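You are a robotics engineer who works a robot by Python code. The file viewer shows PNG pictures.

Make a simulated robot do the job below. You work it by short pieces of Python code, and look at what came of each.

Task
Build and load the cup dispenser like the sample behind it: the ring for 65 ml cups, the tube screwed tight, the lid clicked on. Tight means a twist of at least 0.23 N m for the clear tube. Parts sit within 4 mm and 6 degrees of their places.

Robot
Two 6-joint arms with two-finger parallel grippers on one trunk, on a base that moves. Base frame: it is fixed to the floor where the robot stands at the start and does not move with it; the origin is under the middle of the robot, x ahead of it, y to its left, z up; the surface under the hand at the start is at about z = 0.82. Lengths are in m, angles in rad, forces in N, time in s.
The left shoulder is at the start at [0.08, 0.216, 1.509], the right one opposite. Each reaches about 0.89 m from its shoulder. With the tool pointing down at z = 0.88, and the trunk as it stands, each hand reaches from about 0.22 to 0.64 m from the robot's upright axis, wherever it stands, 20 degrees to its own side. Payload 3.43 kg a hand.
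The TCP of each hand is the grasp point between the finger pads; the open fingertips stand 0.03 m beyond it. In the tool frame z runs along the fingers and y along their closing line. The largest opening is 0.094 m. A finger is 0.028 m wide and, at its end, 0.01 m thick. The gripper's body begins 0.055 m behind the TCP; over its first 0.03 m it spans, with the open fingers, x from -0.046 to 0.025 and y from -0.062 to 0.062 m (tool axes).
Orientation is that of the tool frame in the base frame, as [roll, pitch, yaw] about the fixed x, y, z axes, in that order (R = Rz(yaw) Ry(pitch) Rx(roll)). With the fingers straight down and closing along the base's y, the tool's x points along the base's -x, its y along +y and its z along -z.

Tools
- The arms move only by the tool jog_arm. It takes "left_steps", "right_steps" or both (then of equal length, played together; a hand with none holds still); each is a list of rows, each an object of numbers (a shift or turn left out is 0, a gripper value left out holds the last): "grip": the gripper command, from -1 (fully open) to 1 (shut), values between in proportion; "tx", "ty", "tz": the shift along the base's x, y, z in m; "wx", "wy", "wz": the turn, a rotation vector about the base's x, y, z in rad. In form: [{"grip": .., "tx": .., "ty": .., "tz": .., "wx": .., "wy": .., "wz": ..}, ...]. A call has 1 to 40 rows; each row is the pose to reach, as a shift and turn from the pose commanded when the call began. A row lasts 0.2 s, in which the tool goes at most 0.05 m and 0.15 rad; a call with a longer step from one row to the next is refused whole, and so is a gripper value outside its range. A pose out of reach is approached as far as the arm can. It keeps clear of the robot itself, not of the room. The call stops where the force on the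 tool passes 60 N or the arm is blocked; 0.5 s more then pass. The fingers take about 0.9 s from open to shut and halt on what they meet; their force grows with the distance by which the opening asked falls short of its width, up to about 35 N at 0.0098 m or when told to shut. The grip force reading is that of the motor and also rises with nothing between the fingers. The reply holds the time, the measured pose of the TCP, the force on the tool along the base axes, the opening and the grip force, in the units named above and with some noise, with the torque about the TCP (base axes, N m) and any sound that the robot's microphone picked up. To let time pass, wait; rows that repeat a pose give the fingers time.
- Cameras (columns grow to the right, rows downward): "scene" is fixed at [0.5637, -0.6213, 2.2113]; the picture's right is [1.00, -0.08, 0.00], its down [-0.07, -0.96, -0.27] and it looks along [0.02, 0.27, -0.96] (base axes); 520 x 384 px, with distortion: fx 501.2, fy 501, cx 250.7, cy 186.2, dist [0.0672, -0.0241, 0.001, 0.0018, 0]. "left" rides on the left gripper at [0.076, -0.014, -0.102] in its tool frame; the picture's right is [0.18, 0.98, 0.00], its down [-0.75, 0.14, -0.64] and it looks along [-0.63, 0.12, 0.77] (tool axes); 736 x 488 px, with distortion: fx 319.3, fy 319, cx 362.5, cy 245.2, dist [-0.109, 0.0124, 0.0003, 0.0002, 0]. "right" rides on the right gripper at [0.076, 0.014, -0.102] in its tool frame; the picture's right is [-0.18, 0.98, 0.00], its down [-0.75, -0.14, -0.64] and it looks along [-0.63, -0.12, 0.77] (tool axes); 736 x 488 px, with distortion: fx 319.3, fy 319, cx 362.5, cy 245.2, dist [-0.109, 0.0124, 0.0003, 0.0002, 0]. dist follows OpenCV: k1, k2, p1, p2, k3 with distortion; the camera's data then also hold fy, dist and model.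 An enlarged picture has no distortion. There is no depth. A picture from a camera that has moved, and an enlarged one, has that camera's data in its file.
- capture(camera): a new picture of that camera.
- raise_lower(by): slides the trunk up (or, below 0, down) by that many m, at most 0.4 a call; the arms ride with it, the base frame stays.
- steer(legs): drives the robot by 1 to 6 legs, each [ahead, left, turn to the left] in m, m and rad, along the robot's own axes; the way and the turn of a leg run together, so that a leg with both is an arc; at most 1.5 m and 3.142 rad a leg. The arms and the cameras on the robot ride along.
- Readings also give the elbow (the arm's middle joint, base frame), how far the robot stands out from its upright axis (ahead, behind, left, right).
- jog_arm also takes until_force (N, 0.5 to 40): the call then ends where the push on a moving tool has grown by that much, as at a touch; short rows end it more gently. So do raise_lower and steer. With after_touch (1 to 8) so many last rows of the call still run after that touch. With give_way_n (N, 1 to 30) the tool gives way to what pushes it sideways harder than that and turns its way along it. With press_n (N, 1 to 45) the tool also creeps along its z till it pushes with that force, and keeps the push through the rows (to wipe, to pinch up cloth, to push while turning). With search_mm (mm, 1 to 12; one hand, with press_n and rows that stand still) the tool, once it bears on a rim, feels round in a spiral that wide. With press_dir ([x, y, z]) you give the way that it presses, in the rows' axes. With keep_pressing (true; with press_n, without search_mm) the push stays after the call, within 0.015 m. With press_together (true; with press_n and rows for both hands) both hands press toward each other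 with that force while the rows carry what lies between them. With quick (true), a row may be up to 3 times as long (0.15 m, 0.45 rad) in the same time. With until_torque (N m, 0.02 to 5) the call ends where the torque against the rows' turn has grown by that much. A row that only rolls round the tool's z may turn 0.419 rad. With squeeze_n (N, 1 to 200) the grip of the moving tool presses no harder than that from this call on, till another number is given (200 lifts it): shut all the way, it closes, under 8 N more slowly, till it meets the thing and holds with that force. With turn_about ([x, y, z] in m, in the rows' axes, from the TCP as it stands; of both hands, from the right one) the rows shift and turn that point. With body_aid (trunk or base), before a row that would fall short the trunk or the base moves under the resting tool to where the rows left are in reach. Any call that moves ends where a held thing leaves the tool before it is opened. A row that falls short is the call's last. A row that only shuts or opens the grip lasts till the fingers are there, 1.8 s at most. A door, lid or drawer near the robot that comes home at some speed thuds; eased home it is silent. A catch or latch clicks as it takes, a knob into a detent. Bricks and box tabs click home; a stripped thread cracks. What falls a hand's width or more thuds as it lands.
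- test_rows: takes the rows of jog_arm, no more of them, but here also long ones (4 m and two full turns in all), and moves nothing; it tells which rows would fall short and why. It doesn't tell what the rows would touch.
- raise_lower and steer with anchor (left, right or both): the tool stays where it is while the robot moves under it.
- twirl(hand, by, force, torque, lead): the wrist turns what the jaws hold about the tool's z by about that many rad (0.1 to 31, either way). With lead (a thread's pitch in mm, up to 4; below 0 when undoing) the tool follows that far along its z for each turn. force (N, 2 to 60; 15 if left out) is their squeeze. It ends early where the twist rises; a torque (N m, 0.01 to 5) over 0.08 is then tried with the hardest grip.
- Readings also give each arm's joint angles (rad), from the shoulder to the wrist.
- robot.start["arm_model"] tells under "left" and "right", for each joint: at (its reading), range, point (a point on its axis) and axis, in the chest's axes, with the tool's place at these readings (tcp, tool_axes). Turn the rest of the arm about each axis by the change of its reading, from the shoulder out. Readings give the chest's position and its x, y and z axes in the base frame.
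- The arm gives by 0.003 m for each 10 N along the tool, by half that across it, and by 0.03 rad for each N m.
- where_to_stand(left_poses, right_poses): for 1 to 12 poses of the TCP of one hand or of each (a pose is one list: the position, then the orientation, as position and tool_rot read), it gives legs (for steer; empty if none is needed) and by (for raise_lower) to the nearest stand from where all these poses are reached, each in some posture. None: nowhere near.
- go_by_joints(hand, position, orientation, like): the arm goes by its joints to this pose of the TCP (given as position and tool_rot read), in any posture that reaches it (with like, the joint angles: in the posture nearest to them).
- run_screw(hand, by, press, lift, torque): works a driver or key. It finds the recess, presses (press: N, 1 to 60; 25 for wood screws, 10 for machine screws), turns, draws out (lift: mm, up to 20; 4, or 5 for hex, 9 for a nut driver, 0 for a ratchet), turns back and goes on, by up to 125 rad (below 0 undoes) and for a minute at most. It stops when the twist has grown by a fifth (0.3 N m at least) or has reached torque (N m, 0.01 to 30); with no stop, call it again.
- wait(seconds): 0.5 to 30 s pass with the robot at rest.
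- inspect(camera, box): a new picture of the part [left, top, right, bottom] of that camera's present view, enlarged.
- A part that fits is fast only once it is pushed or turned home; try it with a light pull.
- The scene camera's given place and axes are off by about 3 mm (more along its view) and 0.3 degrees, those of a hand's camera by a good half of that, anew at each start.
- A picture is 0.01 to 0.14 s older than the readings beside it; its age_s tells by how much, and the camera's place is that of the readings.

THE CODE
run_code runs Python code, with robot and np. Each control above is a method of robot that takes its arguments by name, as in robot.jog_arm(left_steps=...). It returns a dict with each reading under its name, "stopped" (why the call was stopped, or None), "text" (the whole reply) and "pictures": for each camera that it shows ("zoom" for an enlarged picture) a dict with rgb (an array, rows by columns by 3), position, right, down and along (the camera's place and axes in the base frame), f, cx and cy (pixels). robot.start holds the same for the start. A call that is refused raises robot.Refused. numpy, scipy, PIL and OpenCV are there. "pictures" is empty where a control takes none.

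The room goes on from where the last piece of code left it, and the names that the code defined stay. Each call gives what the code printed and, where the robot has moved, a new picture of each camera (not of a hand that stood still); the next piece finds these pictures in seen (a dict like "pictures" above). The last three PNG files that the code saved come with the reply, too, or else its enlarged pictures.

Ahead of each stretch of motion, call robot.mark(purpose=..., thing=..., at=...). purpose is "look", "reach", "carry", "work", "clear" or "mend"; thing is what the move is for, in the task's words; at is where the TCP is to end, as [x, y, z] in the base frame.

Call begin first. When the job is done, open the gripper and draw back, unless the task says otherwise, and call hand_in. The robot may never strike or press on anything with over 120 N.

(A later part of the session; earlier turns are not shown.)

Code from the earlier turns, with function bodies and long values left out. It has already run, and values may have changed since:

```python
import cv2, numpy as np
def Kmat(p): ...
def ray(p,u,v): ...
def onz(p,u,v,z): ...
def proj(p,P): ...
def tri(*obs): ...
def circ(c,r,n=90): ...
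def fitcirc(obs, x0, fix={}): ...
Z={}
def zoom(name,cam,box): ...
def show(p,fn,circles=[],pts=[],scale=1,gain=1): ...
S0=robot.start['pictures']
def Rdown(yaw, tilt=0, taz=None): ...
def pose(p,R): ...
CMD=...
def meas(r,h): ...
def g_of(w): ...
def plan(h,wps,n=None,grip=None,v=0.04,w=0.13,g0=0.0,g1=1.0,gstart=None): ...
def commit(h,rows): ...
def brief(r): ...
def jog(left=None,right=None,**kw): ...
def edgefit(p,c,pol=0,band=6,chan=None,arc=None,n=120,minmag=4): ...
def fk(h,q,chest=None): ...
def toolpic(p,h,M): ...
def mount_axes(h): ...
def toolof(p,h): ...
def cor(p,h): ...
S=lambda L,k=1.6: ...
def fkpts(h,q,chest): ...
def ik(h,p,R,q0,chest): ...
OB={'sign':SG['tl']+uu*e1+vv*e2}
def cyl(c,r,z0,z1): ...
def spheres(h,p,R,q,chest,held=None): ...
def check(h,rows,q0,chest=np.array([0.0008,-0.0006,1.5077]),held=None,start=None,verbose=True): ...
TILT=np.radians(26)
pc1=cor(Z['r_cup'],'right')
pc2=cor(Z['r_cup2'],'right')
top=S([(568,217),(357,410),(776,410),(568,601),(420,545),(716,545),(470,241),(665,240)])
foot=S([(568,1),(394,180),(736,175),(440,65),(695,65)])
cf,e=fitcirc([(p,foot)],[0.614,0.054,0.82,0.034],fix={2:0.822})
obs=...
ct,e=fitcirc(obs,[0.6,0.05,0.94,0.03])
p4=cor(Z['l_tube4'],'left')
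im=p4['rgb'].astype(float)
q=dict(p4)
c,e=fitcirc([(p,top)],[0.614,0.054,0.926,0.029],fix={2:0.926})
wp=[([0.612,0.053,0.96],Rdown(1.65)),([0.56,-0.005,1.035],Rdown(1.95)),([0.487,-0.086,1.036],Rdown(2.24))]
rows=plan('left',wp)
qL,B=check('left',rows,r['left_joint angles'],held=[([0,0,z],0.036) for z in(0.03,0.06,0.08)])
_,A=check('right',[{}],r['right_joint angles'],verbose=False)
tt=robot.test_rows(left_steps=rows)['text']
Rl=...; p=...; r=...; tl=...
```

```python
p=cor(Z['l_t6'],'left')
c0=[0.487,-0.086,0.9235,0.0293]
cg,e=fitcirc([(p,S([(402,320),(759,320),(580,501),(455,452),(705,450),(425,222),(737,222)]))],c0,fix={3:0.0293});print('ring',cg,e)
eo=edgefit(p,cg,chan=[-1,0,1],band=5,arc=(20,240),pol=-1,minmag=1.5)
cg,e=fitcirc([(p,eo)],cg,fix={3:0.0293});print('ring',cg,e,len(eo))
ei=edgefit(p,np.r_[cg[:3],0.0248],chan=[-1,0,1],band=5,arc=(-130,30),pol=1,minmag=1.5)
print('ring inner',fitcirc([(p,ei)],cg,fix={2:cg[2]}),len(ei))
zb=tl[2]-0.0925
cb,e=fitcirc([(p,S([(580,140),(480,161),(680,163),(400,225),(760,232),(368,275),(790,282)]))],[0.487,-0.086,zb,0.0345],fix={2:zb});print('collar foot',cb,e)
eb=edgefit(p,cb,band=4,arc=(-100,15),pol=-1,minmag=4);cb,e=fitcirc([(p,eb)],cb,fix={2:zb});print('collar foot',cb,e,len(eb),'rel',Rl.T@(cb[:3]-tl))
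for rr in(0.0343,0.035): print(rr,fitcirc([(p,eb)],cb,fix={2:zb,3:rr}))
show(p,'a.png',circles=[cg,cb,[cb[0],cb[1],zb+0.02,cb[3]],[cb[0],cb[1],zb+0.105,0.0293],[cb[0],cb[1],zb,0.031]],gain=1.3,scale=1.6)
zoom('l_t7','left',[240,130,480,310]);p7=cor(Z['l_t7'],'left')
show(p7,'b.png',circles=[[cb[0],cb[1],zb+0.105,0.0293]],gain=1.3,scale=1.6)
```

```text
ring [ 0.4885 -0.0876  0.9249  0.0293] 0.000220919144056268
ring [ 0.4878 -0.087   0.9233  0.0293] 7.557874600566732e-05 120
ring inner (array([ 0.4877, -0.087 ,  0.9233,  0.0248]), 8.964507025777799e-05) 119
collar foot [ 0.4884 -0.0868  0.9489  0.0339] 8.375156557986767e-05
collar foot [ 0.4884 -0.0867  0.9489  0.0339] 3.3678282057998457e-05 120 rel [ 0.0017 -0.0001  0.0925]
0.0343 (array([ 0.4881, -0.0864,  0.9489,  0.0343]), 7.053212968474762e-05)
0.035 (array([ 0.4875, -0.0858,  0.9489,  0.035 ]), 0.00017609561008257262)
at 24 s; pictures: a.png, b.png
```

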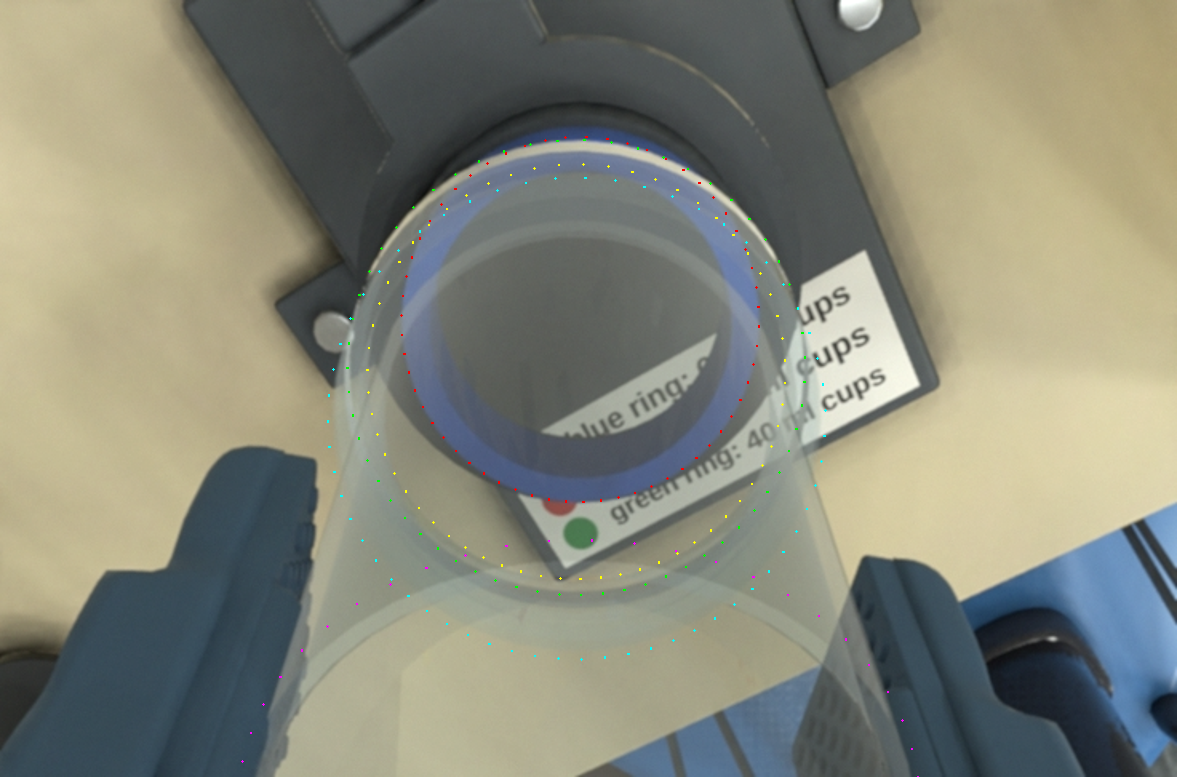

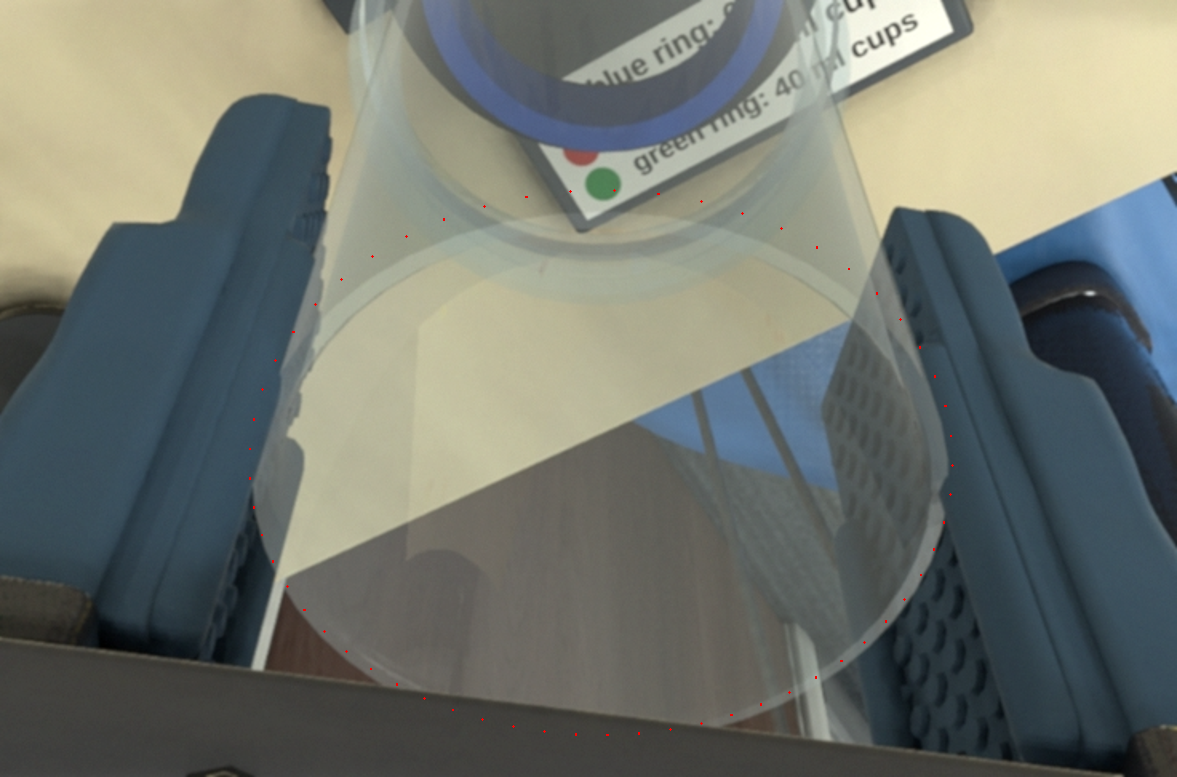

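```python
print('top',fitcirc([(p7,S([(595,213),(255,490),(948,460),(330,630),(860,655),(420,253),(770,250)]))],[0.487,-0.086,zb+.105,0.029],fix={3:0.029}))
rows=[dict(tx=-0.0003*min(1,i/3),ty=-0.0004*min(1,i/3),tz=-z) for i,z in enumerate([0.004,0.009,0.014,0.019,0.024,0.028,0.032,0.035,0.038,0.041,0.044],1)]
r=jog(left=rows,until_force=5)
zoom('l_t8','left',[270,50,460,230]);p=cor(Z['l_t8'],'left')
tl8,Rl8=toolof(Z['l_t8'],'left');print(tl8)
show(p,'a.png',gain=1.3,scale=1.6)
```

```text
top (array([ 0.487 , -0.0858,  1.0535,  0.029 ]), 0.00032106365242687783)
t 25.8 stopped stopped in row 9 (left hand): the force on the tool changed by as much as was asked; the commanded pose now lies on the row's line, as far along as the tool got
left [0.4858, -0.086, 1.0069] [3.14, 0.0, -0.9] F [-0.4, -2.2, -0.9] T [0.0, 0.01, 0.01] open 0.0585 21.0 cmd [ 0.4858 -0.086   1.0069] q [-0.637, 0.433, 0.0, 1.312, 0.003, -1.745, 2.878]
right [0.5465, -0.4054, 1.0197] [-3.14, 0.451, -1.789] F [0.2, 0.5, 0.2] T [-0.02, 0.01, -0.03] open 0.0782 0.1 cmd [ 0.548 -0.402  1.02 ] q [0.553, 0.497, 0.0, 1.185, 0.442, -1.813, -1.826]
chest [-0.0002, -0.0016, 1.5069] base [-0.0009, 0.0008, 0.003]
  > left joints allow a turn about the tool's z of: [5.76, 0.0]
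  > stopped in row 9 (left hand): the force on the tool changed by as much as was asked; the commanded pose now lies on the row's line, as far along as the tool got
[ 0.4875 -0.0866  1.0079]
at 26 s; pictures: scene, left, a.png
```

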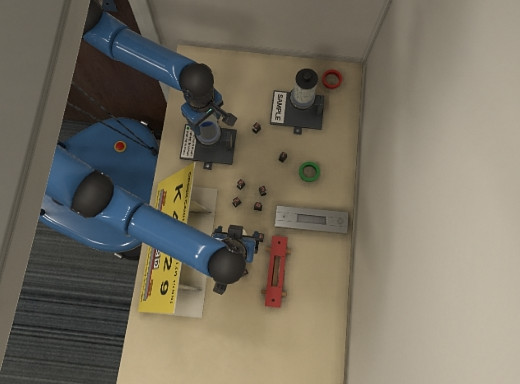

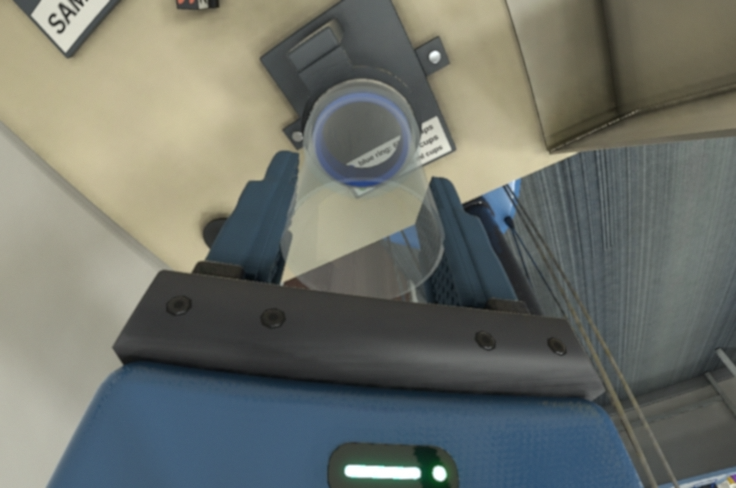

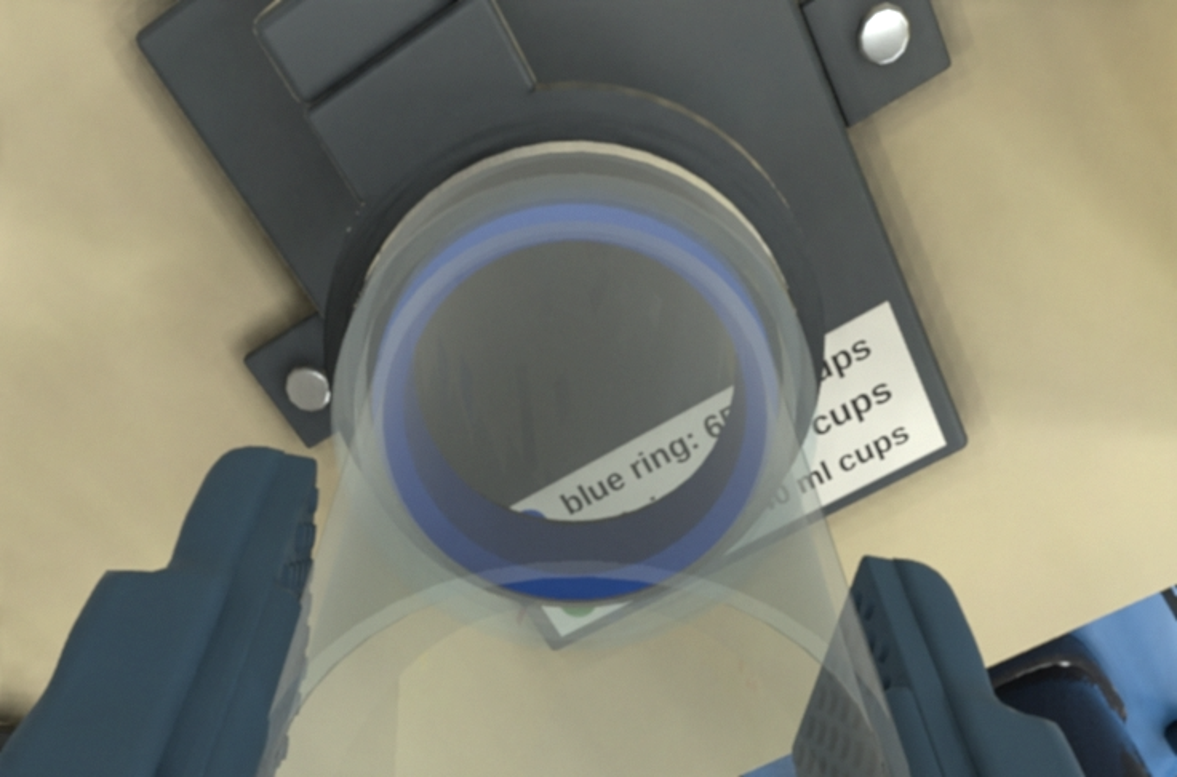

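```python
c0=[0.4878,-0.087,0.9233,0.0293]
eo=edgefit(p,c0,chan=[-1,0,1],band=6,arc=(20,240),pol=-1,minmag=1.5)
cg,e=fitcirc([(p,eo)],c0,fix={3:0.0293});print('ring',cg,e,len(eo))
cg,e=fitcirc([(p,eo)],c0,fix={2:0.9233});print('ring',cg,e,len(eo))
zb8=tl8[2]-0.0925
cb8=np.r_[tl8+Rl8@np.array([0.0017,-0.0001,0.0925]),0.0339]
eb=edgefit(p,cb8,band=4,arc=(-100,15),pol=1,minmag=4)
eb=edgefit(p,cb8,band=4,arc=(-100,15),pol=-1,minmag=4);cb8,e=fitcirc([(p,eb)],cb8,fix={2:zb8,3:0.0339});print('collar foot',cb8,e,len(eb))
show(p,'a.png',circles=[cg,cb8,[cg[0],cg[1],0.9045,0.0386]],gain=1.4,scale=1.6)
# sample: heights of its flange, collar foot and ring
ps=cor(Z['r_sampb'],'right')
fl,e=fitcirc([(ps,[(548,200),(420,107),(300,127),(200,180),(120,255),(500,128)])],[0.76,0.003,0.9,0.0386],fix={2:0.900});print('sample flange underside',fl,e)
fl,e=fitcirc([(ps,[(420,150),(300,168),(200,225),(140,320),(500,172)])],[0.76,0.003,0.91,0.0339],fix={3:0.0339});print('sample collar foot',fl,e)
cs=[0.7585,0.004]
show(ps,'b.png',circles=[[cs[0],cs[1],0.9045,0.0386],[cs[0],cs[1],0.909,0.0339],[cs[0],cs[1],0.9233,0.0293],[cs[0],cs[1],0.915,0.0293]],gain=1.6,scale=1.6)
```

```text
ring [ 0.487  -0.0864  0.9212  0.0293] 0.0003324316732773312 115
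ring [ 0.4877 -0.0869  0.9233  0.029 ] 0.0003286052850719303 115
collar foot [ 0.4885 -0.0879  0.9154  0.0339] 4.0378583505914944e-05 120
sample flange underside [0.7596 0.0034 0.9    0.0404] 0.0006919995596046427
sample collar foot [0.7697 0.0125 0.8931 0.0339] 0.0005649326855788236
at 26 s; pictures: a.png, b.png
```

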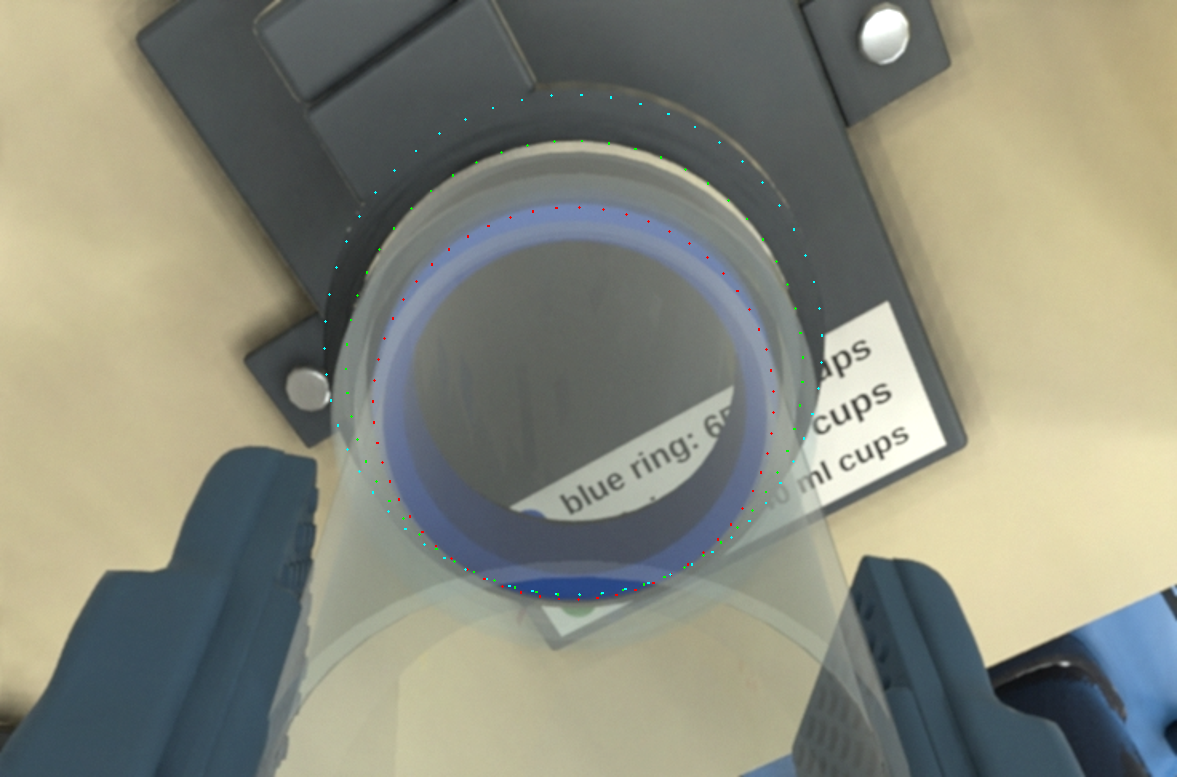

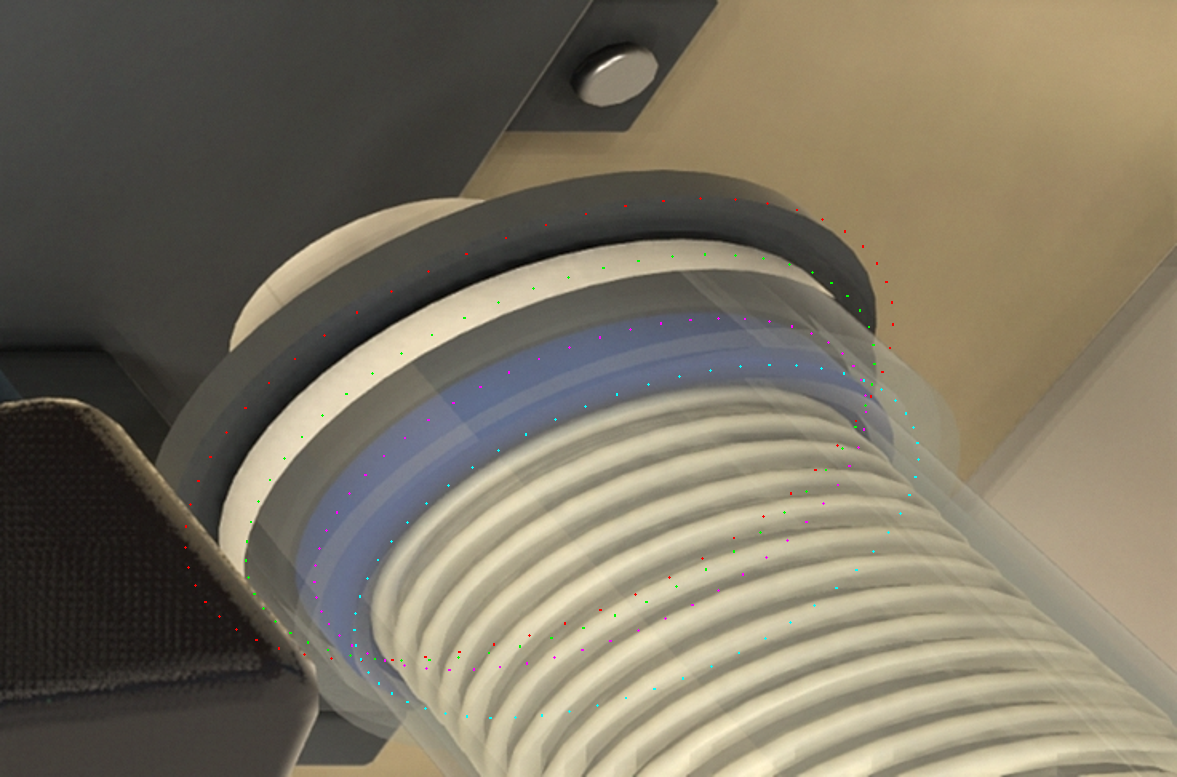

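```python
robot.mark(purpose='work',thing='clear tube',at=[0.487,-0.086,1.0])
r=jog(left=[dict(tz=0.),dict(tz=0.),dict(tz=0.),dict(tz=0.)],press_n=6)
```

```text
t 26.7 stopped None
left [0.4858, -0.086, 1.0069] [3.14, -0.005, -0.9] F [0.2, -1.3, 6.6] T [-0.02, 0.02, 0.01] open 0.0585 21.0 cmd [ 0.4858 -0.086   1.0069] q [-0.637, 0.433, 0.0, 1.311, 0.003, -1.742, 2.878]
right [0.5462, -0.4037, 1.021] [-3.138, 0.451, -1.789] F [-0.2, 1.0, 0.1] T [0.04, 0.0, -0.01] open 0.0782 0.0 cmd [ 0.548 -0.402  1.02 ] q [0.553, 0.497, 0.0, 1.183, 0.442, -1.813, -1.827]
chest [0.0003, -0.0009, 1.5068] base [-0.0009, 0.0008, 0.003]
  > left joints allow a turn about the tool's z of: [5.76, 0.0]
at 27 s; pictures: scene
```

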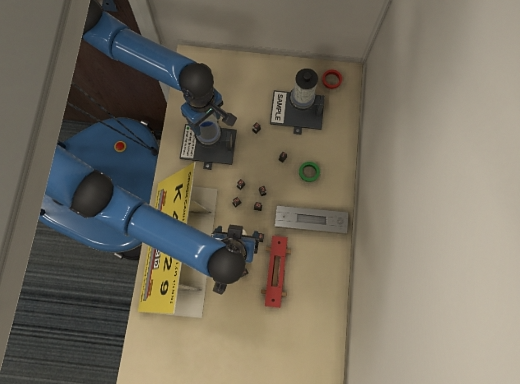

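```python
def turnrows(total,step,ramp=True):
    a=[];x=0;i=0
    while x<total-1e-9:
        s=step*(0.5 if (ramp and i==0) else 1);x=min(total,x+s);a.append(x);i+=1
    return [dict(wz=-float(v)) for v in a]
rows=turnrows(2.1,0.145)
r=jog(left=rows,press_n=5,until_torque=0.15)
```

```text
t 30.1 stopped None
left [0.4878, -0.0865, 1.0048] [-3.137, -0.002, -2.993] F [3.7, -4.4, 3.8] T [0.03, 0.06, 0.03] open 0.0585 20.4 cmd [ 0.4858 -0.086   1.0069] q [-0.635, 0.438, 0.0, 1.3, 0.005, -1.737, 0.785]
right [0.548, -0.4053, 1.0196] [-3.14, 0.455, -1.79] F [0.7, 0.4, 0.6] T [0.0, -0.04, -0.02] open 0.0782 0.1 cmd [ 0.548 -0.402  1.02 ] q [0.553, 0.497, 0.0, 1.183, 0.442, -1.813, -1.826]
chest [0.0003, -0.0005, 1.5073] base [-0.0009, 0.0008, 0.003]
  > left joints allow a turn about the tool's z of: [3.665, -2.094]
at 30 s; pictures: scene, left
```

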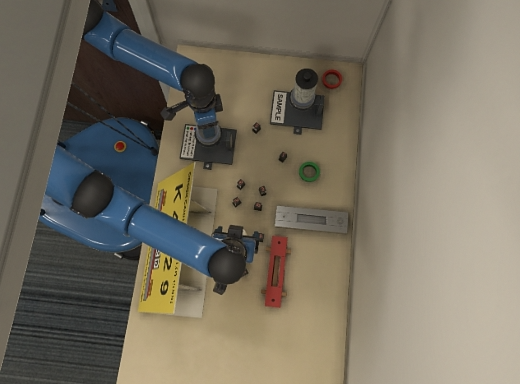

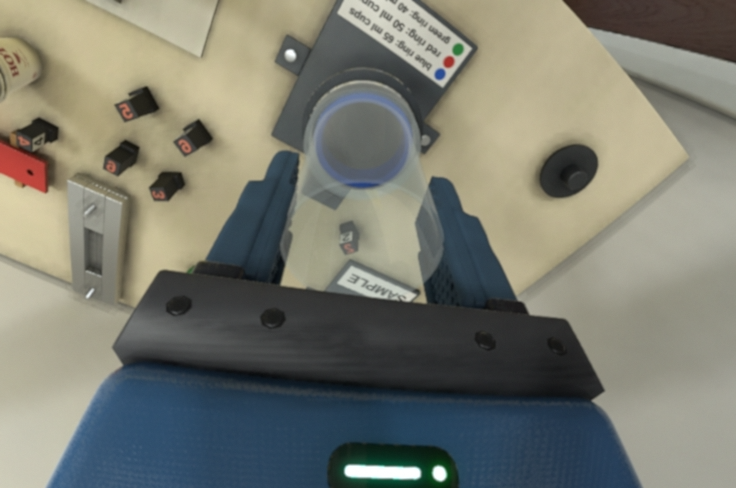

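```python
rows=turnrows(3.5,0.14)
for i,rw in enumerate(rows):
    k=min(1,(i+1)/3);rw['tx']=0.0005*k;rw['ty']=-0.0006*k
Rn=meas(r,'left')[1]
r=jog(left=rows,press_n=4,until_torque=0.13,turn_about=list(map(float,Rn@np.array([0.0007,0,0]))))
```

```text
t 35.7 stopped None
left [0.4863, -0.0873, 1.0028] [-3.14, 0.0, -0.216] F [2.8, -4.6, 1.6] T [0.01, 0.05, 0.02] open 0.0582 19.8 cmd [ 0.4863 -0.0866  1.0069] q [-0.639, 0.433, 0.0, 1.302, 0.002, -1.733, -2.719]
right [0.5482, -0.4053, 1.0196] [-3.14, 0.455, -1.79] F [0.2, -0.2, -1.3] T [0.01, -0.03, -0.02] open 0.0782 0.0 cmd [ 0.548 -0.402  1.02 ] q [0.553, 0.497, 0.0, 1.185, 0.442, -1.813, -1.826]
chest [0.0005, -0.0005, 1.5073] base [-0.0009, 0.0008, 0.003]
  > left joints allow a turn about the tool's z of: [0.175, -5.585]
at 36 s; pictures: scene, left
```

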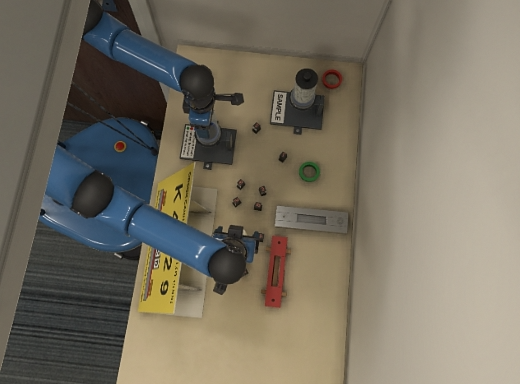

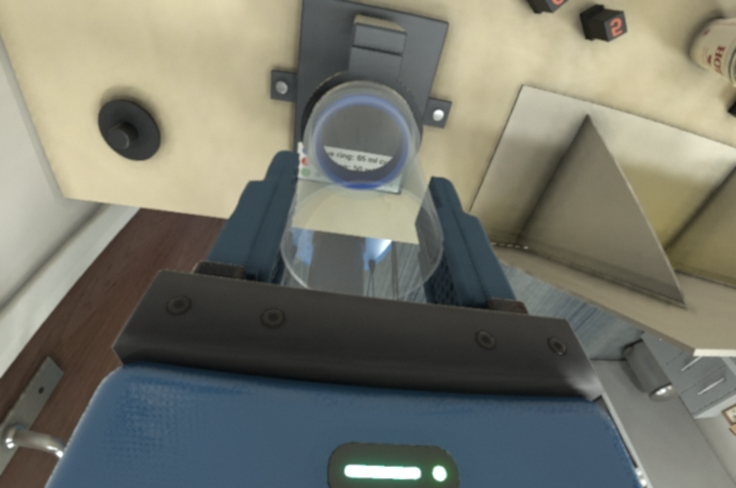

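```python
def rollrows(total,step=0.40):
    n=int(np.ceil(abs(total)/step))+1
    w=np.ones(n);w[0]=w[-1]=0.5;x=np.cumsum(w)/w.sum()*total
    return [dict(wz=float(v)) for v in x]
rows=[dict(grip=g_of(0.074))]+rollrows(5.3)
try:
    print(robot.test_rows(left_steps=rows)['text'])
    r=jog(left=rows)
except robot.Refused as e: print('refused',e)
zoom('l_t9','left',[240,70,480,300]);p=cor(Z['l_t9'],'left')
tl,Rl=toolof(Z['l_t9'],'left');print(tl)
show(p,'a.png',circles=[[tl[0],tl[1],tl[2]+0.0122,0.029],[tl[0],tl[1],0.9233,0.0293]],gain=1.2,scale=1.6)
```

```text
every row is in reach
t 40.6 stopped None
left [0.4859, -0.0845, 1.0005] [3.138, -0.002, -1.194] F [0.3, 0.4, -0.5] T [0.01, -0.01, 0.01] open 0.0743 0.1 cmd [ 0.4863 -0.0866  1.0069] q [-0.635, 0.431, 0.0, 1.295, 0.003, -1.728, 2.581]
right [0.5469, -0.4042, 1.0195] [-3.14, 0.455, -1.79] F [0.0, -0.9, 0.3] T [0.03, -0.01, -0.01] open 0.0782 0.0 cmd [ 0.548 -0.402  1.02 ] q [0.553, 0.497, 0.0, 1.185, 0.442, -1.813, -1.826]
chest [0.0001, 0.0005, 1.5068] base [-0.0009, 0.0008, 0.003]
  > left joints allow a turn about the tool's z of: [5.585, -0.349]
[ 0.4861 -0.086   1.0014]
at 41 s; pictures: scene, left, a.png
```

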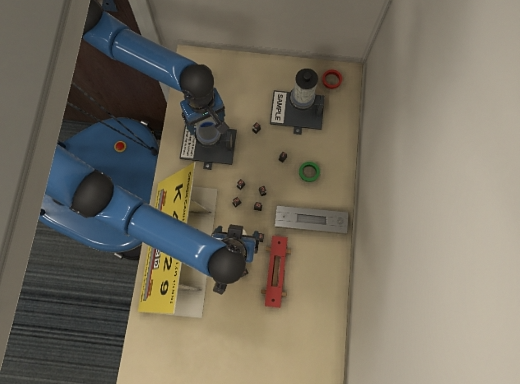

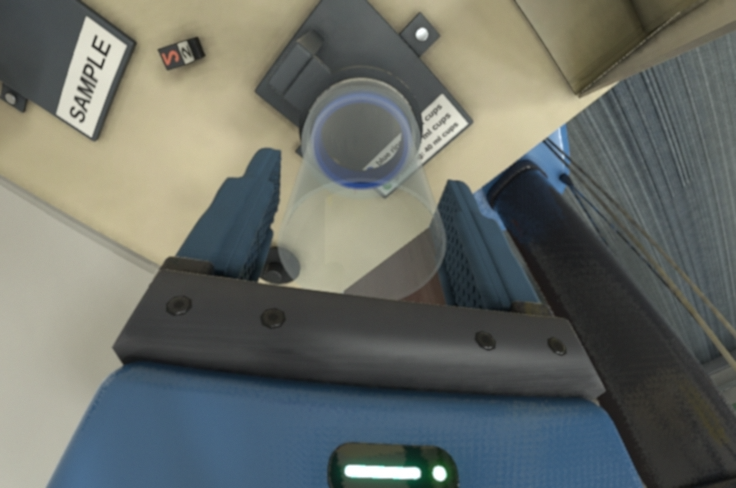

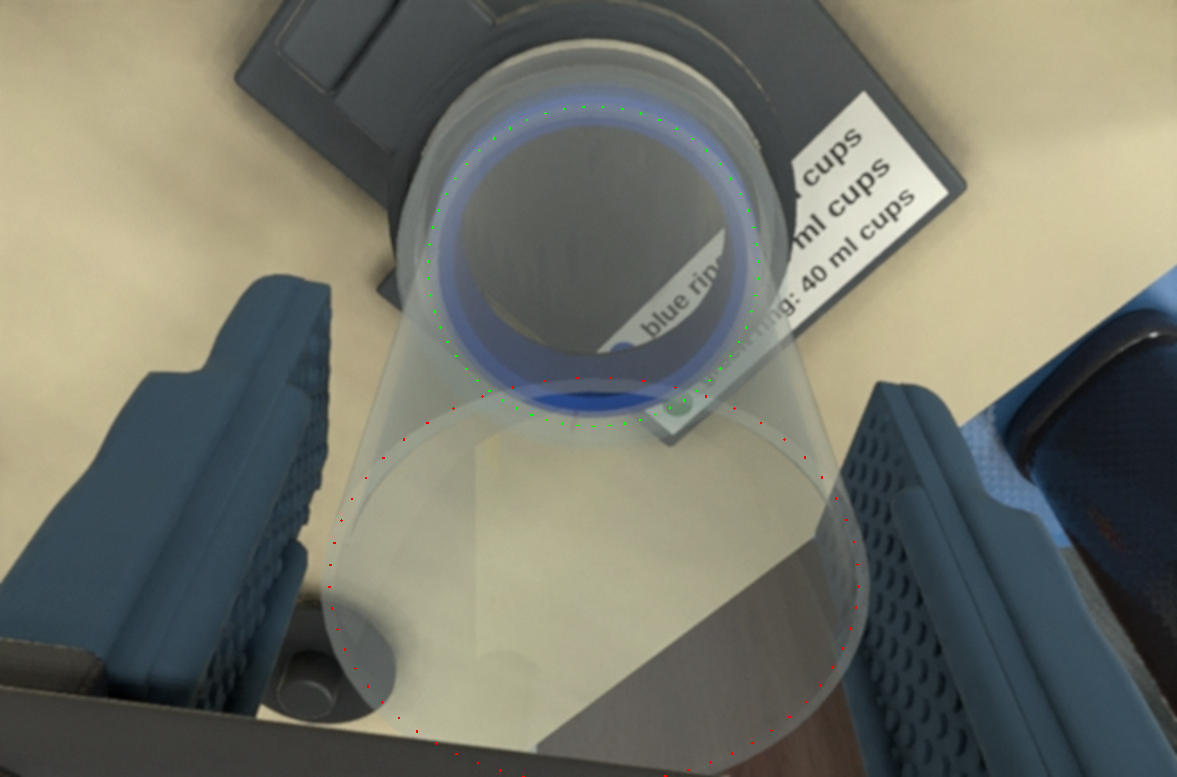

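```python
r=jog(left=[dict(tx=0.0008,ty=-0.0014,grip=g_of(0.066)),dict(tx=0.0008,ty=-0.0014,grip=1.0)],squeeze_n=30)
rows=turnrows(4.7,0.12)
r=jog(left=rows,press_n=4,until_torque=0.12)
```

```text
t 41.7 stopped None
left [0.487, -0.0878, 1.0018] [3.138, -0.002, -1.196] F [0.0, 0.4, 0.9] T [0.02, 0.0, 0.0] open 0.0583 27.6 cmd [ 0.4871 -0.088   1.0069] q [-0.637, 0.435, 0.0, 1.29, 0.005, -1.726, 2.581]
right [0.5467, -0.4042, 1.0196] [-3.14, 0.455, -1.79] F [-0.4, 0.1, 0.5] T [0.04, 0.02, 0.0] open 0.0782 0.0 cmd [ 0.548 -0.402  1.02 ] q [0.553, 0.497, 0.0, 1.183, 0.442, -1.813, -1.826]
chest [-0.0002, 0.0005, 1.5068] base [-0.0009, 0.0008, 0.003]
  > left joints allow a turn about the tool's z of: [5.585, -0.349]
t 48.3 stopped stopped in row 31 (left hand): the torque grew by the amount asked; the commanded pose is now the measured one
left [0.4866, -0.0881, 0.9991] [3.136, -0.001, 1.626] F [-0.9, -0.9, 0.9] T [0.02, -0.01, -0.16] open 0.0582 26.2 cmd [ 0.4866 -0.0881  0.9991] q [-0.642, 0.438, 0.0, 1.279, -0.003, -1.714, -0.873]
right [0.547, -0.404, 1.0195] [-3.14, 0.455, -1.79] F [0.5, 0.0, -0.3] T [0.0, 0.02, 0.0] open 0.0782 0.0 cmd [ 0.548 -0.402  1.02 ] q [0.553, 0.497, 0.0, 1.185, 0.442, -1.815, -1.826]
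chest [0.0001, 0.0005, 1.5067] base [-0.001, 0.0009, 0.003]
  > left joints allow a turn about the tool's z of: [2.094, -3.84]
  > stopped in row 31 (left hand): the torque grew by the amount asked; the commanded pose is now the measured one
at 48 s; pictures: scene, left
```

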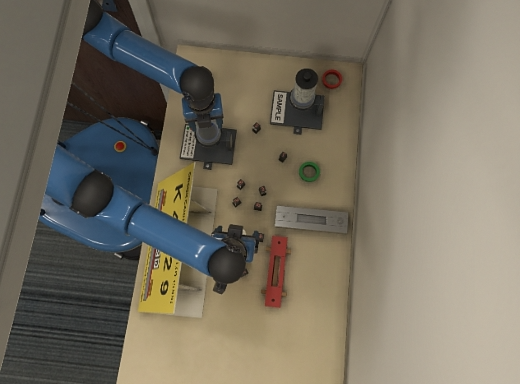

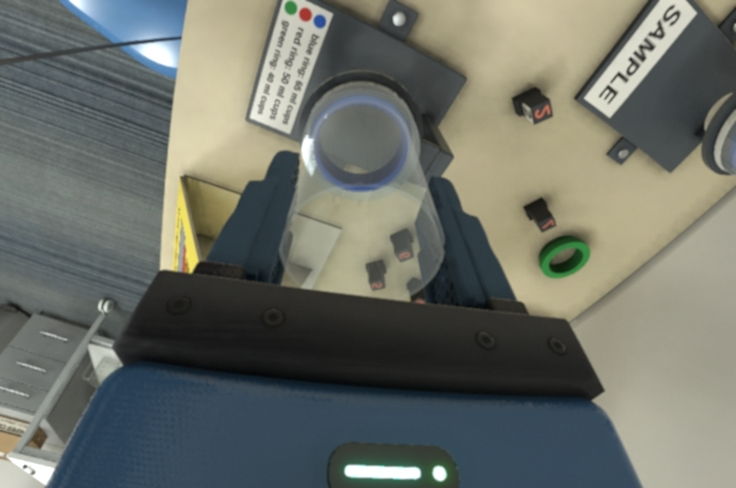

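```python
rows=[dict(wz=-0.02),dict(wz=-0.04),dict(wz=-0.055),dict(wz=-0.055),dict(wz=-0.055)]
r=jog(left=rows,until_torque=0.55)
```

```text
t 49.4 stopped None
left [0.4866, -0.0881, 0.9991] [3.137, 0.0, 1.587] F [-1.3, -0.7, 0.4] T [0.02, 0.0, 0.19] open 0.0582 25.8 cmd [ 0.4866 -0.0881  0.9991] q [-0.642, 0.438, 0.0, 1.279, -0.003, -1.714, -0.913]
right [0.5469, -0.4042, 1.0196] [-3.14, 0.455, -1.79] F [0.0, 0.2, -0.6] T [0.0, 0.0, -0.02] open 0.0782 0.1 cmd [ 0.548 -0.402  1.02 ] q [0.553, 0.497, 0.0, 1.185, 0.442, -1.813, -1.826]
chest [-0.0001, 0.0003, 1.5068] base [-0.0009, 0.0008, 0.003]
  > left joints allow a turn about the tool's z of: [2.094, -3.84]
at 49 s; pictures: scene
```

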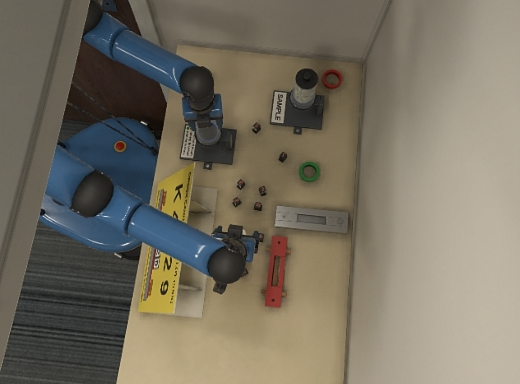

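```python
rows=[dict(wz=-0.025),dict(wz=-0.05),dict(wz=-0.075),dict(wz=-0.09),dict(wz=-0.09),dict(wz=-0.09)]
r=jog(left=rows,until_torque=0.2)
```

```text
t 51.1 stopped None
left [0.4865, -0.0881, 0.999] [3.137, 0.0, 1.498] F [-1.9, -0.1, 0.5] T [0.03, -0.03, 0.27] open 0.0577 26.2 cmd [ 0.4866 -0.0881  0.9991] q [-0.642, 0.438, 0.0, 1.279, -0.003, -1.714, -1.0]
right [0.5468, -0.4043, 1.0196] [-3.14, 0.455, -1.79] F [0.5, -0.2, 0.0] T [0.03, 0.03, 0.0] open 0.0782 0.1 cmd [ 0.548 -0.402  1.02 ] q [0.553, 0.497, 0.0, 1.185, 0.442, -1.813, -1.826]
chest [-0.0002, 0.0003, 1.5068] base [-0.0009, 0.0008, 0.003]
  > left joints allow a turn about the tool's z of: [1.92, -4.014]
at 51 s; pictures: scene, left
```

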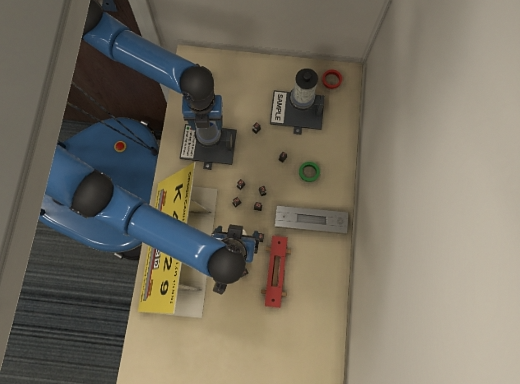

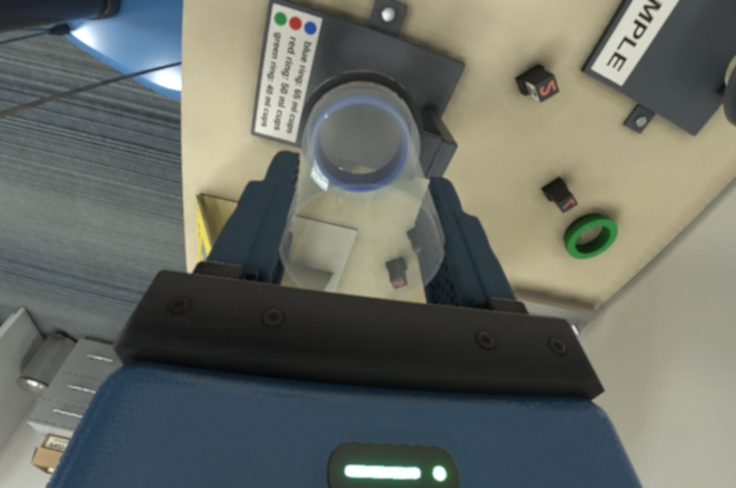

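```python
rows=[dict(wz=-0.02),dict(wz=-0.04),dict(wz=-0.05),dict(wz=-0.05),dict(wz=-0.05)]
r=jog(left=rows,until_torque=0.15)
```

```text
t 52.2 stopped None
left [0.4865, -0.0881, 0.999] [3.138, -0.002, 1.452] F [-1.3, -0.8, -0.1] T [-0.04, 0.02, 0.26] open 0.0577 26.1 cmd [ 0.4866 -0.0881  0.9991] q [-0.642, 0.438, 0.0, 1.279, -0.003, -1.714, -1.047]
right [0.5468, -0.4043, 1.0196] [-3.14, 0.455, -1.79] F [-0.6, 0.3, 0.7] T [-0.02, 0.02, -0.03] open 0.0782 0.1 cmd [ 0.548 -0.402  1.02 ] q [0.553, 0.497, 0.0, 1.183, 0.442, -1.813, -1.826]
chest [-0.0001, 0.0004, 1.5068] base [-0.0009, 0.0008, 0.003]
  > left joints allow a turn about the tool's z of: [1.92, -4.014]
at 52 s; pictures: scene
```

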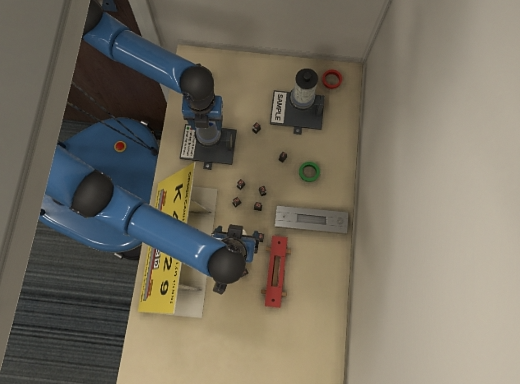

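```python
T=[]
for i in range(3):
    rr=robot.wait(seconds=0.5);T.append(rr['left_torque']);print(rr['left_torque'],rr['right_torque'],rr['left_contact_force'])
print(np.mean(T,0));print(rr['text'])
```

```text
[0.01, 0.01, 0.34] [0.02, 0.01, -0.03] [-0.6, -0.1, 0.5]
[0.02, 0.02, 0.29] [-0.01, 0.01, -0.02] [-0.9, 0.9, 1.1]
[-0.01, -0.02, 0.28] [0.02, 0.02, 0.01] [-1.1, 1.6, 1.6]
[0.0067 0.0033 0.3033]
clock: 53.7
left_position: [0.4865, -0.0881, 0.999]
left_tool_rot: [3.138, -0.002, 1.452]
left_contact_force: [-1.1, 1.6, 1.6]
left_mean force: [-0.87, 0.43, 0.66]
left_torque: [-0.01, -0.02, 0.28]
left_opening: 0.0577
left_grasp_force: 26.0
left_joint angles: [-0.642, 0.438, 0.0, 1.279, -0.003, -1.714, -1.047]
left_elbow: [0.229, 0.1037, 1.1944]
right_position: [0.5468, -0.4043, 1.0196]
right_tool_rot: [-3.14, 0.455, -1.79]
right_contact_force: [-0.3, 0.0, -0.1]
right_mean force: [-0.35, -0.02, -0.07]
right_torque: [0.02, 0.02, 0.01]
right_opening: 0.0782
right_grasp_force: 0.0
right_joint angles: [0.553, 0.497, 0.0, 1.185, 0.442, -1.813, -1.826]
right_elbow: [0.2554, -0.3232, 1.2071]
trunk travel left (down, up): [-0.839, 0.001]
robot x, y, heading: [-0.0009, 0.0008, 0.003]
stands out: [0.603, 0.361, 0.313, 0.555]
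chest position: [-0.0001, 0.0004, 1.5068]
chest axes: [[1.0, 0.0, 0.0], [0.0, 1.0, 0.0], [0.0, 0.0, 1.0]]
at 54 s; pictures: scene
```

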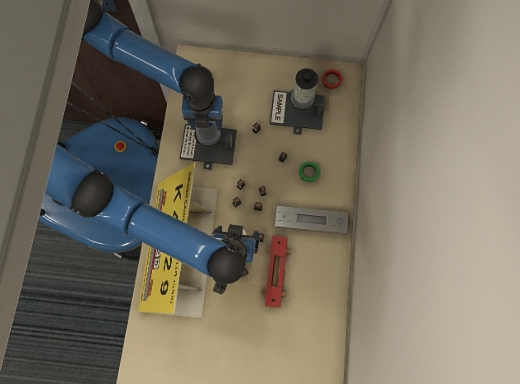

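```python
zoom('r_cup3','right',[260,0,460,170]);p=cor(Z['r_cup3'],'right');tr,Rr=toolof(Z['r_cup3'],'right');print(tr)
c0=[0.548,-0.388,0.941,0.0262]
show(p,'a.png',circles=[c0,[c0[0],c0[1],0.865,0.0262]],gain=1.3,scale=1.6)
pl=cor(Z['r_lid'],'right')
disc=[(pl,[(557,165),(490,99),(218,365),(285,423),(350,146),(260,245),(430,368),(520,262)]),(cor(Z['l_lid2'],'left'),[(154,235),(569,210),(345,463),(278,2),(465,2)]),(cor(Z['l_lid'],'left'),[(181,215),(563,195),(365,436),(292,0),(470,0)])]
cd,e=fitcirc(disc,[0.47,0.13,0.83,0.03]);print('disc',cd,e)
kn=[(pl,[(503,250),(478,229),(382,325),(400,343),(420,253),(465,315)]),(cor(Z['l_lid2'],'left'),[(292,265),(442,258),(370,178),(362,349)]),(cor(Z['l_lid'],'left'),[(307,232),(444,230),(375,150),(375,316)])]
ck,e=fitcirc(kn,[0.47,0.13,0.85,0.01]);print('knob',ck,e)
show(pl,'b.png',circles=[cd,ck,[cd[0],cd[1],cd[2]-.003,cd[3]],[cd[0],cd[1],0.82,0.027]],gain=2,scale=1.6)
print(onz(S0['scene'],177,45,0.82),onz(S0['scene'],362,62,0.82))
```

```text
[ 0.5472 -0.4038  1.0204]
disc [0.4725 0.128  0.8257 0.0295] 0.0007446621457720392
knob [0.4724 0.1278 0.8411 0.01  ] 0.0007801033002123683
[0.3997 0.2461 0.82  ] [0.9658 0.1423 0.82  ]
at 54 s; pictures: a.png, b.png
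```

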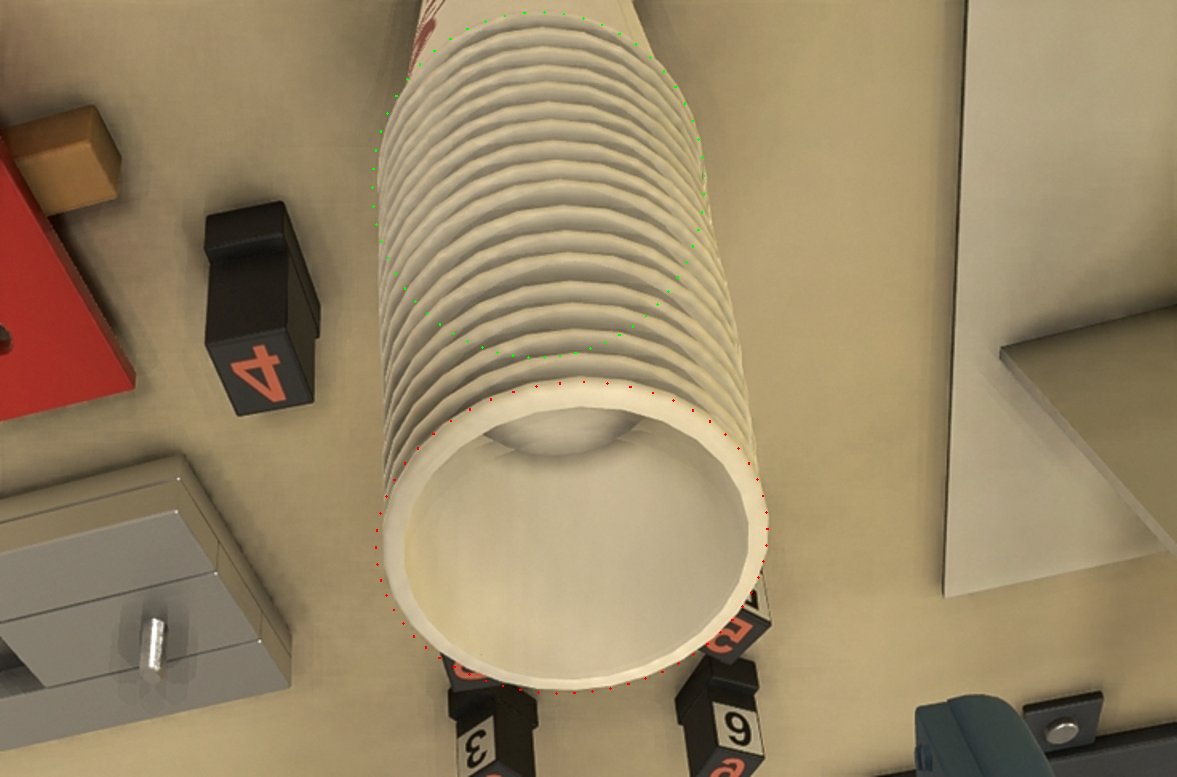

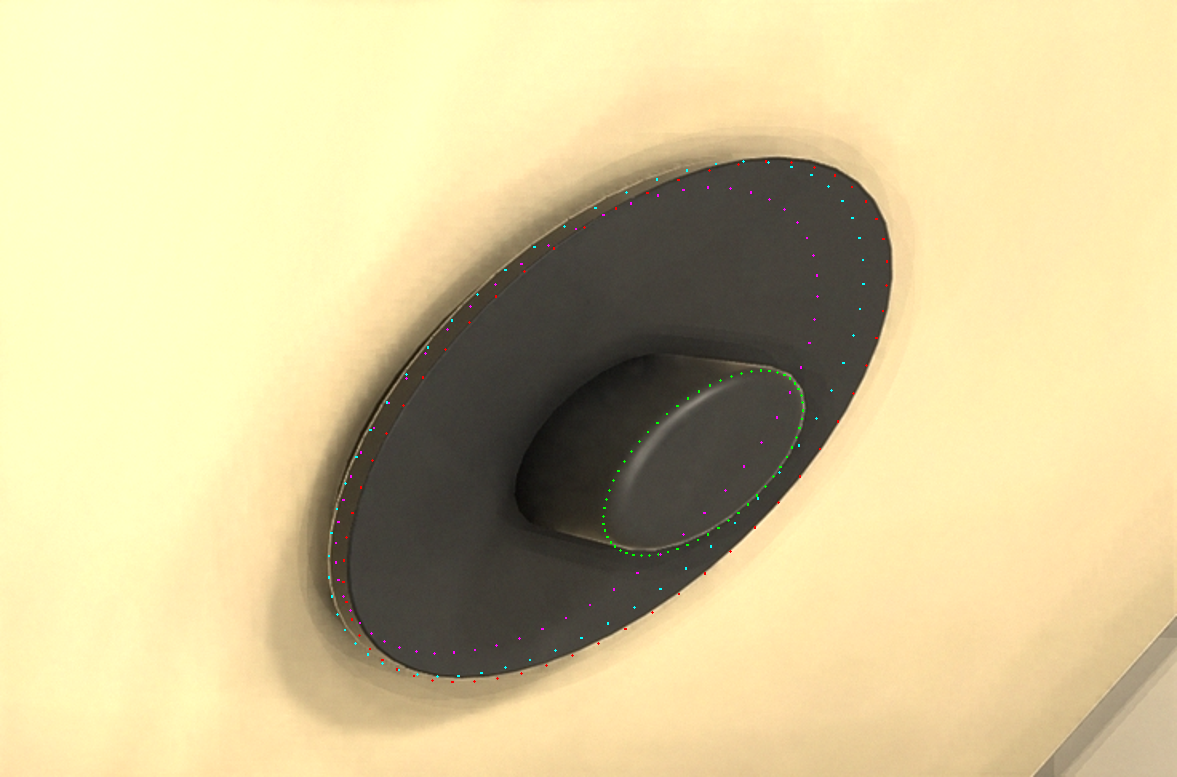

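```python
cc,e=fitcirc([(p,S([(580,377),(384,535),(769,520),(572,690),(440,655),(715,643),(450,425),(710,420)])),(pc1,[(205,305),(300,215),(466,360),(375,447),(410,265),(255,400)]),(pc2,[(228,412),(180,434),(20,326),(100,343),(170,366),(60,410)])],c0);print(cc,e)
cc,e=fitcirc([(p,S([(580,377),(384,535),(769,520),(572,690),(440,655),(715,643),(450,425),(710,420)]))],c0,fix={2:0.940});print(cc,e)
RC=Rdown(1.35,TILT)
tcpC=np.array([cc[0],cc[1],0.9235])-RC@np.array([0.005,0,0.03]);print(tcpC)
robot.mark(purpose='clear',thing='clear tube',at=[0.4865,-0.088,1.06])
r=jog(left=[dict(grip=g_of(0.08))])
CMD['left']=[np.array([0.4866,-0.0881,0.9991]),Rdown(1.452-np.pi)]
CMD['right']=[np.array([0.5469,-0.4041,1.0198]),RC]
wp=[([0.4866,-0.0881,1.055],Rdown(-1.689)),([0.48,0.0,1.06],Rdown(-1.2)),([0.4725,0.11,0.99],Rdown(-0.55)),([0.4725,0.128,0.92],Rdown(-0.35))]
rowsL=plan('left',wp);n=len(rowsL)
for rw in rowsL[n//2:]:rw['grip']=g_of(0.045)
rowsR=plan('right',[(tcpC+[0,0,0.03],RC),(tcpC,RC)],n=7);rowsR=[dict(tx=0.)]*(n-len(rowsR))+rowsR
OB['tube']=cyl([0.487,-0.0865],0.0295,0.91,1.013)
wl=np.linspace(0,1,60)[:,None];OB['wall']=np.vstack([np.array([0.3997,0.2461,z])+wl*np.array([0.566,-0.104,0]) for z in np.arange(0.82,1.4,0.01)])
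qL,B=check('left',rowsL,r['left_joint angles']);qR,A=check('right',rowsR,r['right_joint angles'])
print([round(float(min(np.linalg.norm(a[1]-b[1])-a[2]-b[2] for a in x for b in y)),3) for x,y in zip(A,B)])
print(robot.test_rows(left_steps=rowsL,right_steps=rowsR)['text'])
print(np.array([[rw[k] for k in('tx','ty','tz')] for rw in rowsL]))
```

```text
[ 0.5478 -0.3878  0.9409  0.0262] 0.0006827766399790476
[ 0.5477 -0.387   0.94    0.0263] 0.000358528955081567
[ 0.5458 -0.3955  0.9527]
t 54.7 stopped None
left [0.4867, -0.0883, 0.9987] [3.136, -0.002, 1.443] F [0.3, -0.5, 0.9] T [0.02, -0.01, -0.02] open 0.0799 0.0 cmd [ 0.4866 -0.0881  0.9991] q [-0.642, 0.438, 0.0, 1.278, -0.003, -1.712, -1.056]
right [0.5469, -0.4044, 1.0195] [-3.14, 0.455, -1.79] F [0.4, 0.3, 0.8] T [0.01, 0.0, 0.0] open 0.0782 0.0 cmd [ 0.548 -0.402  1.02 ] q [0.553, 0.497, 0.0, 1.185, 0.442, -1.813, -1.826]
chest [0.0001, 0.0003, 1.5068] base [-0.0009, 0.0008, 0.003]
  > left joints allow a turn about the tool's z of: [1.92, -4.014]
row 8 err 0.0 margin 0.029 [-0.4567  0.2846  0.      1.6937  0.0001 -1.9785 -0.635 ]
left 18 rows; joint margin 0.03 q end [-0.2186  0.1284  0.      1.4698  0.     -1.5984 -0.1315] {('tube', 'body'): (np.float64(0.033), 0), ('wall', 'body'): (np.float64(0.026), 17), ('wall', 'flange'): (np.float64(0.055), 17), ('tube', 'finger'): (np.float64(0.006), 1), ('wall', 'finger'): (np.float64(0.035), 17), ('wall', 'wrist'): (np.float64(0.047), 17), ('wall', 'forearm'): (np.float64(0.055), 17)}
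right 18 rows; joint margin 0.2 q end [ 0.5399  0.5057  0.      0.9538  0.4296 -1.6079 -1.9062] {('sign', 'body'): (np.float64(0.032), 14), ('sign', 'finger'): (np.float64(0.048), 0), ('sign', 'forearm'): (np.float64(0.029), 17)}
[0.204, 0.205, 0.203, 0.202, 0.209, 0.222, 0.238, 0.253, 0.268, 0.284, 0.302, 0.319, 0.335, 0.35, 0.364, 0.373, 0.377, 0.379]
every row is in reach
[[ 0.      0.      0.0055]
 [ 0.      0.      0.0228]
 [ 0.      0.      0.0473]
 [-0.0001  0.0013  0.0568]
 [-0.0011  0.0147  0.0587]
 [-0.0029  0.0378  0.06  ]
 [-0.0048  0.0641  0.0607]
 [-0.0066  0.0875  0.0609]
 [-0.0081  0.1077  0.0583]
 [-0.0098  0.1289  0.0509]
 [-0.0114  0.1499  0.0393]
 [-0.0128  0.1694  0.0246]
 [-0.0138  0.1863  0.0075]
 [-0.0141  0.1992 -0.0111]
 [-0.0141  0.2078 -0.0362]
 [-0.0141  0.2128 -0.0595]
 [-0.0141  0.2154 -0.0742]
 [-0.0141  0.2161 -0.0791]]
at 55 s; pictures: scene, left
```

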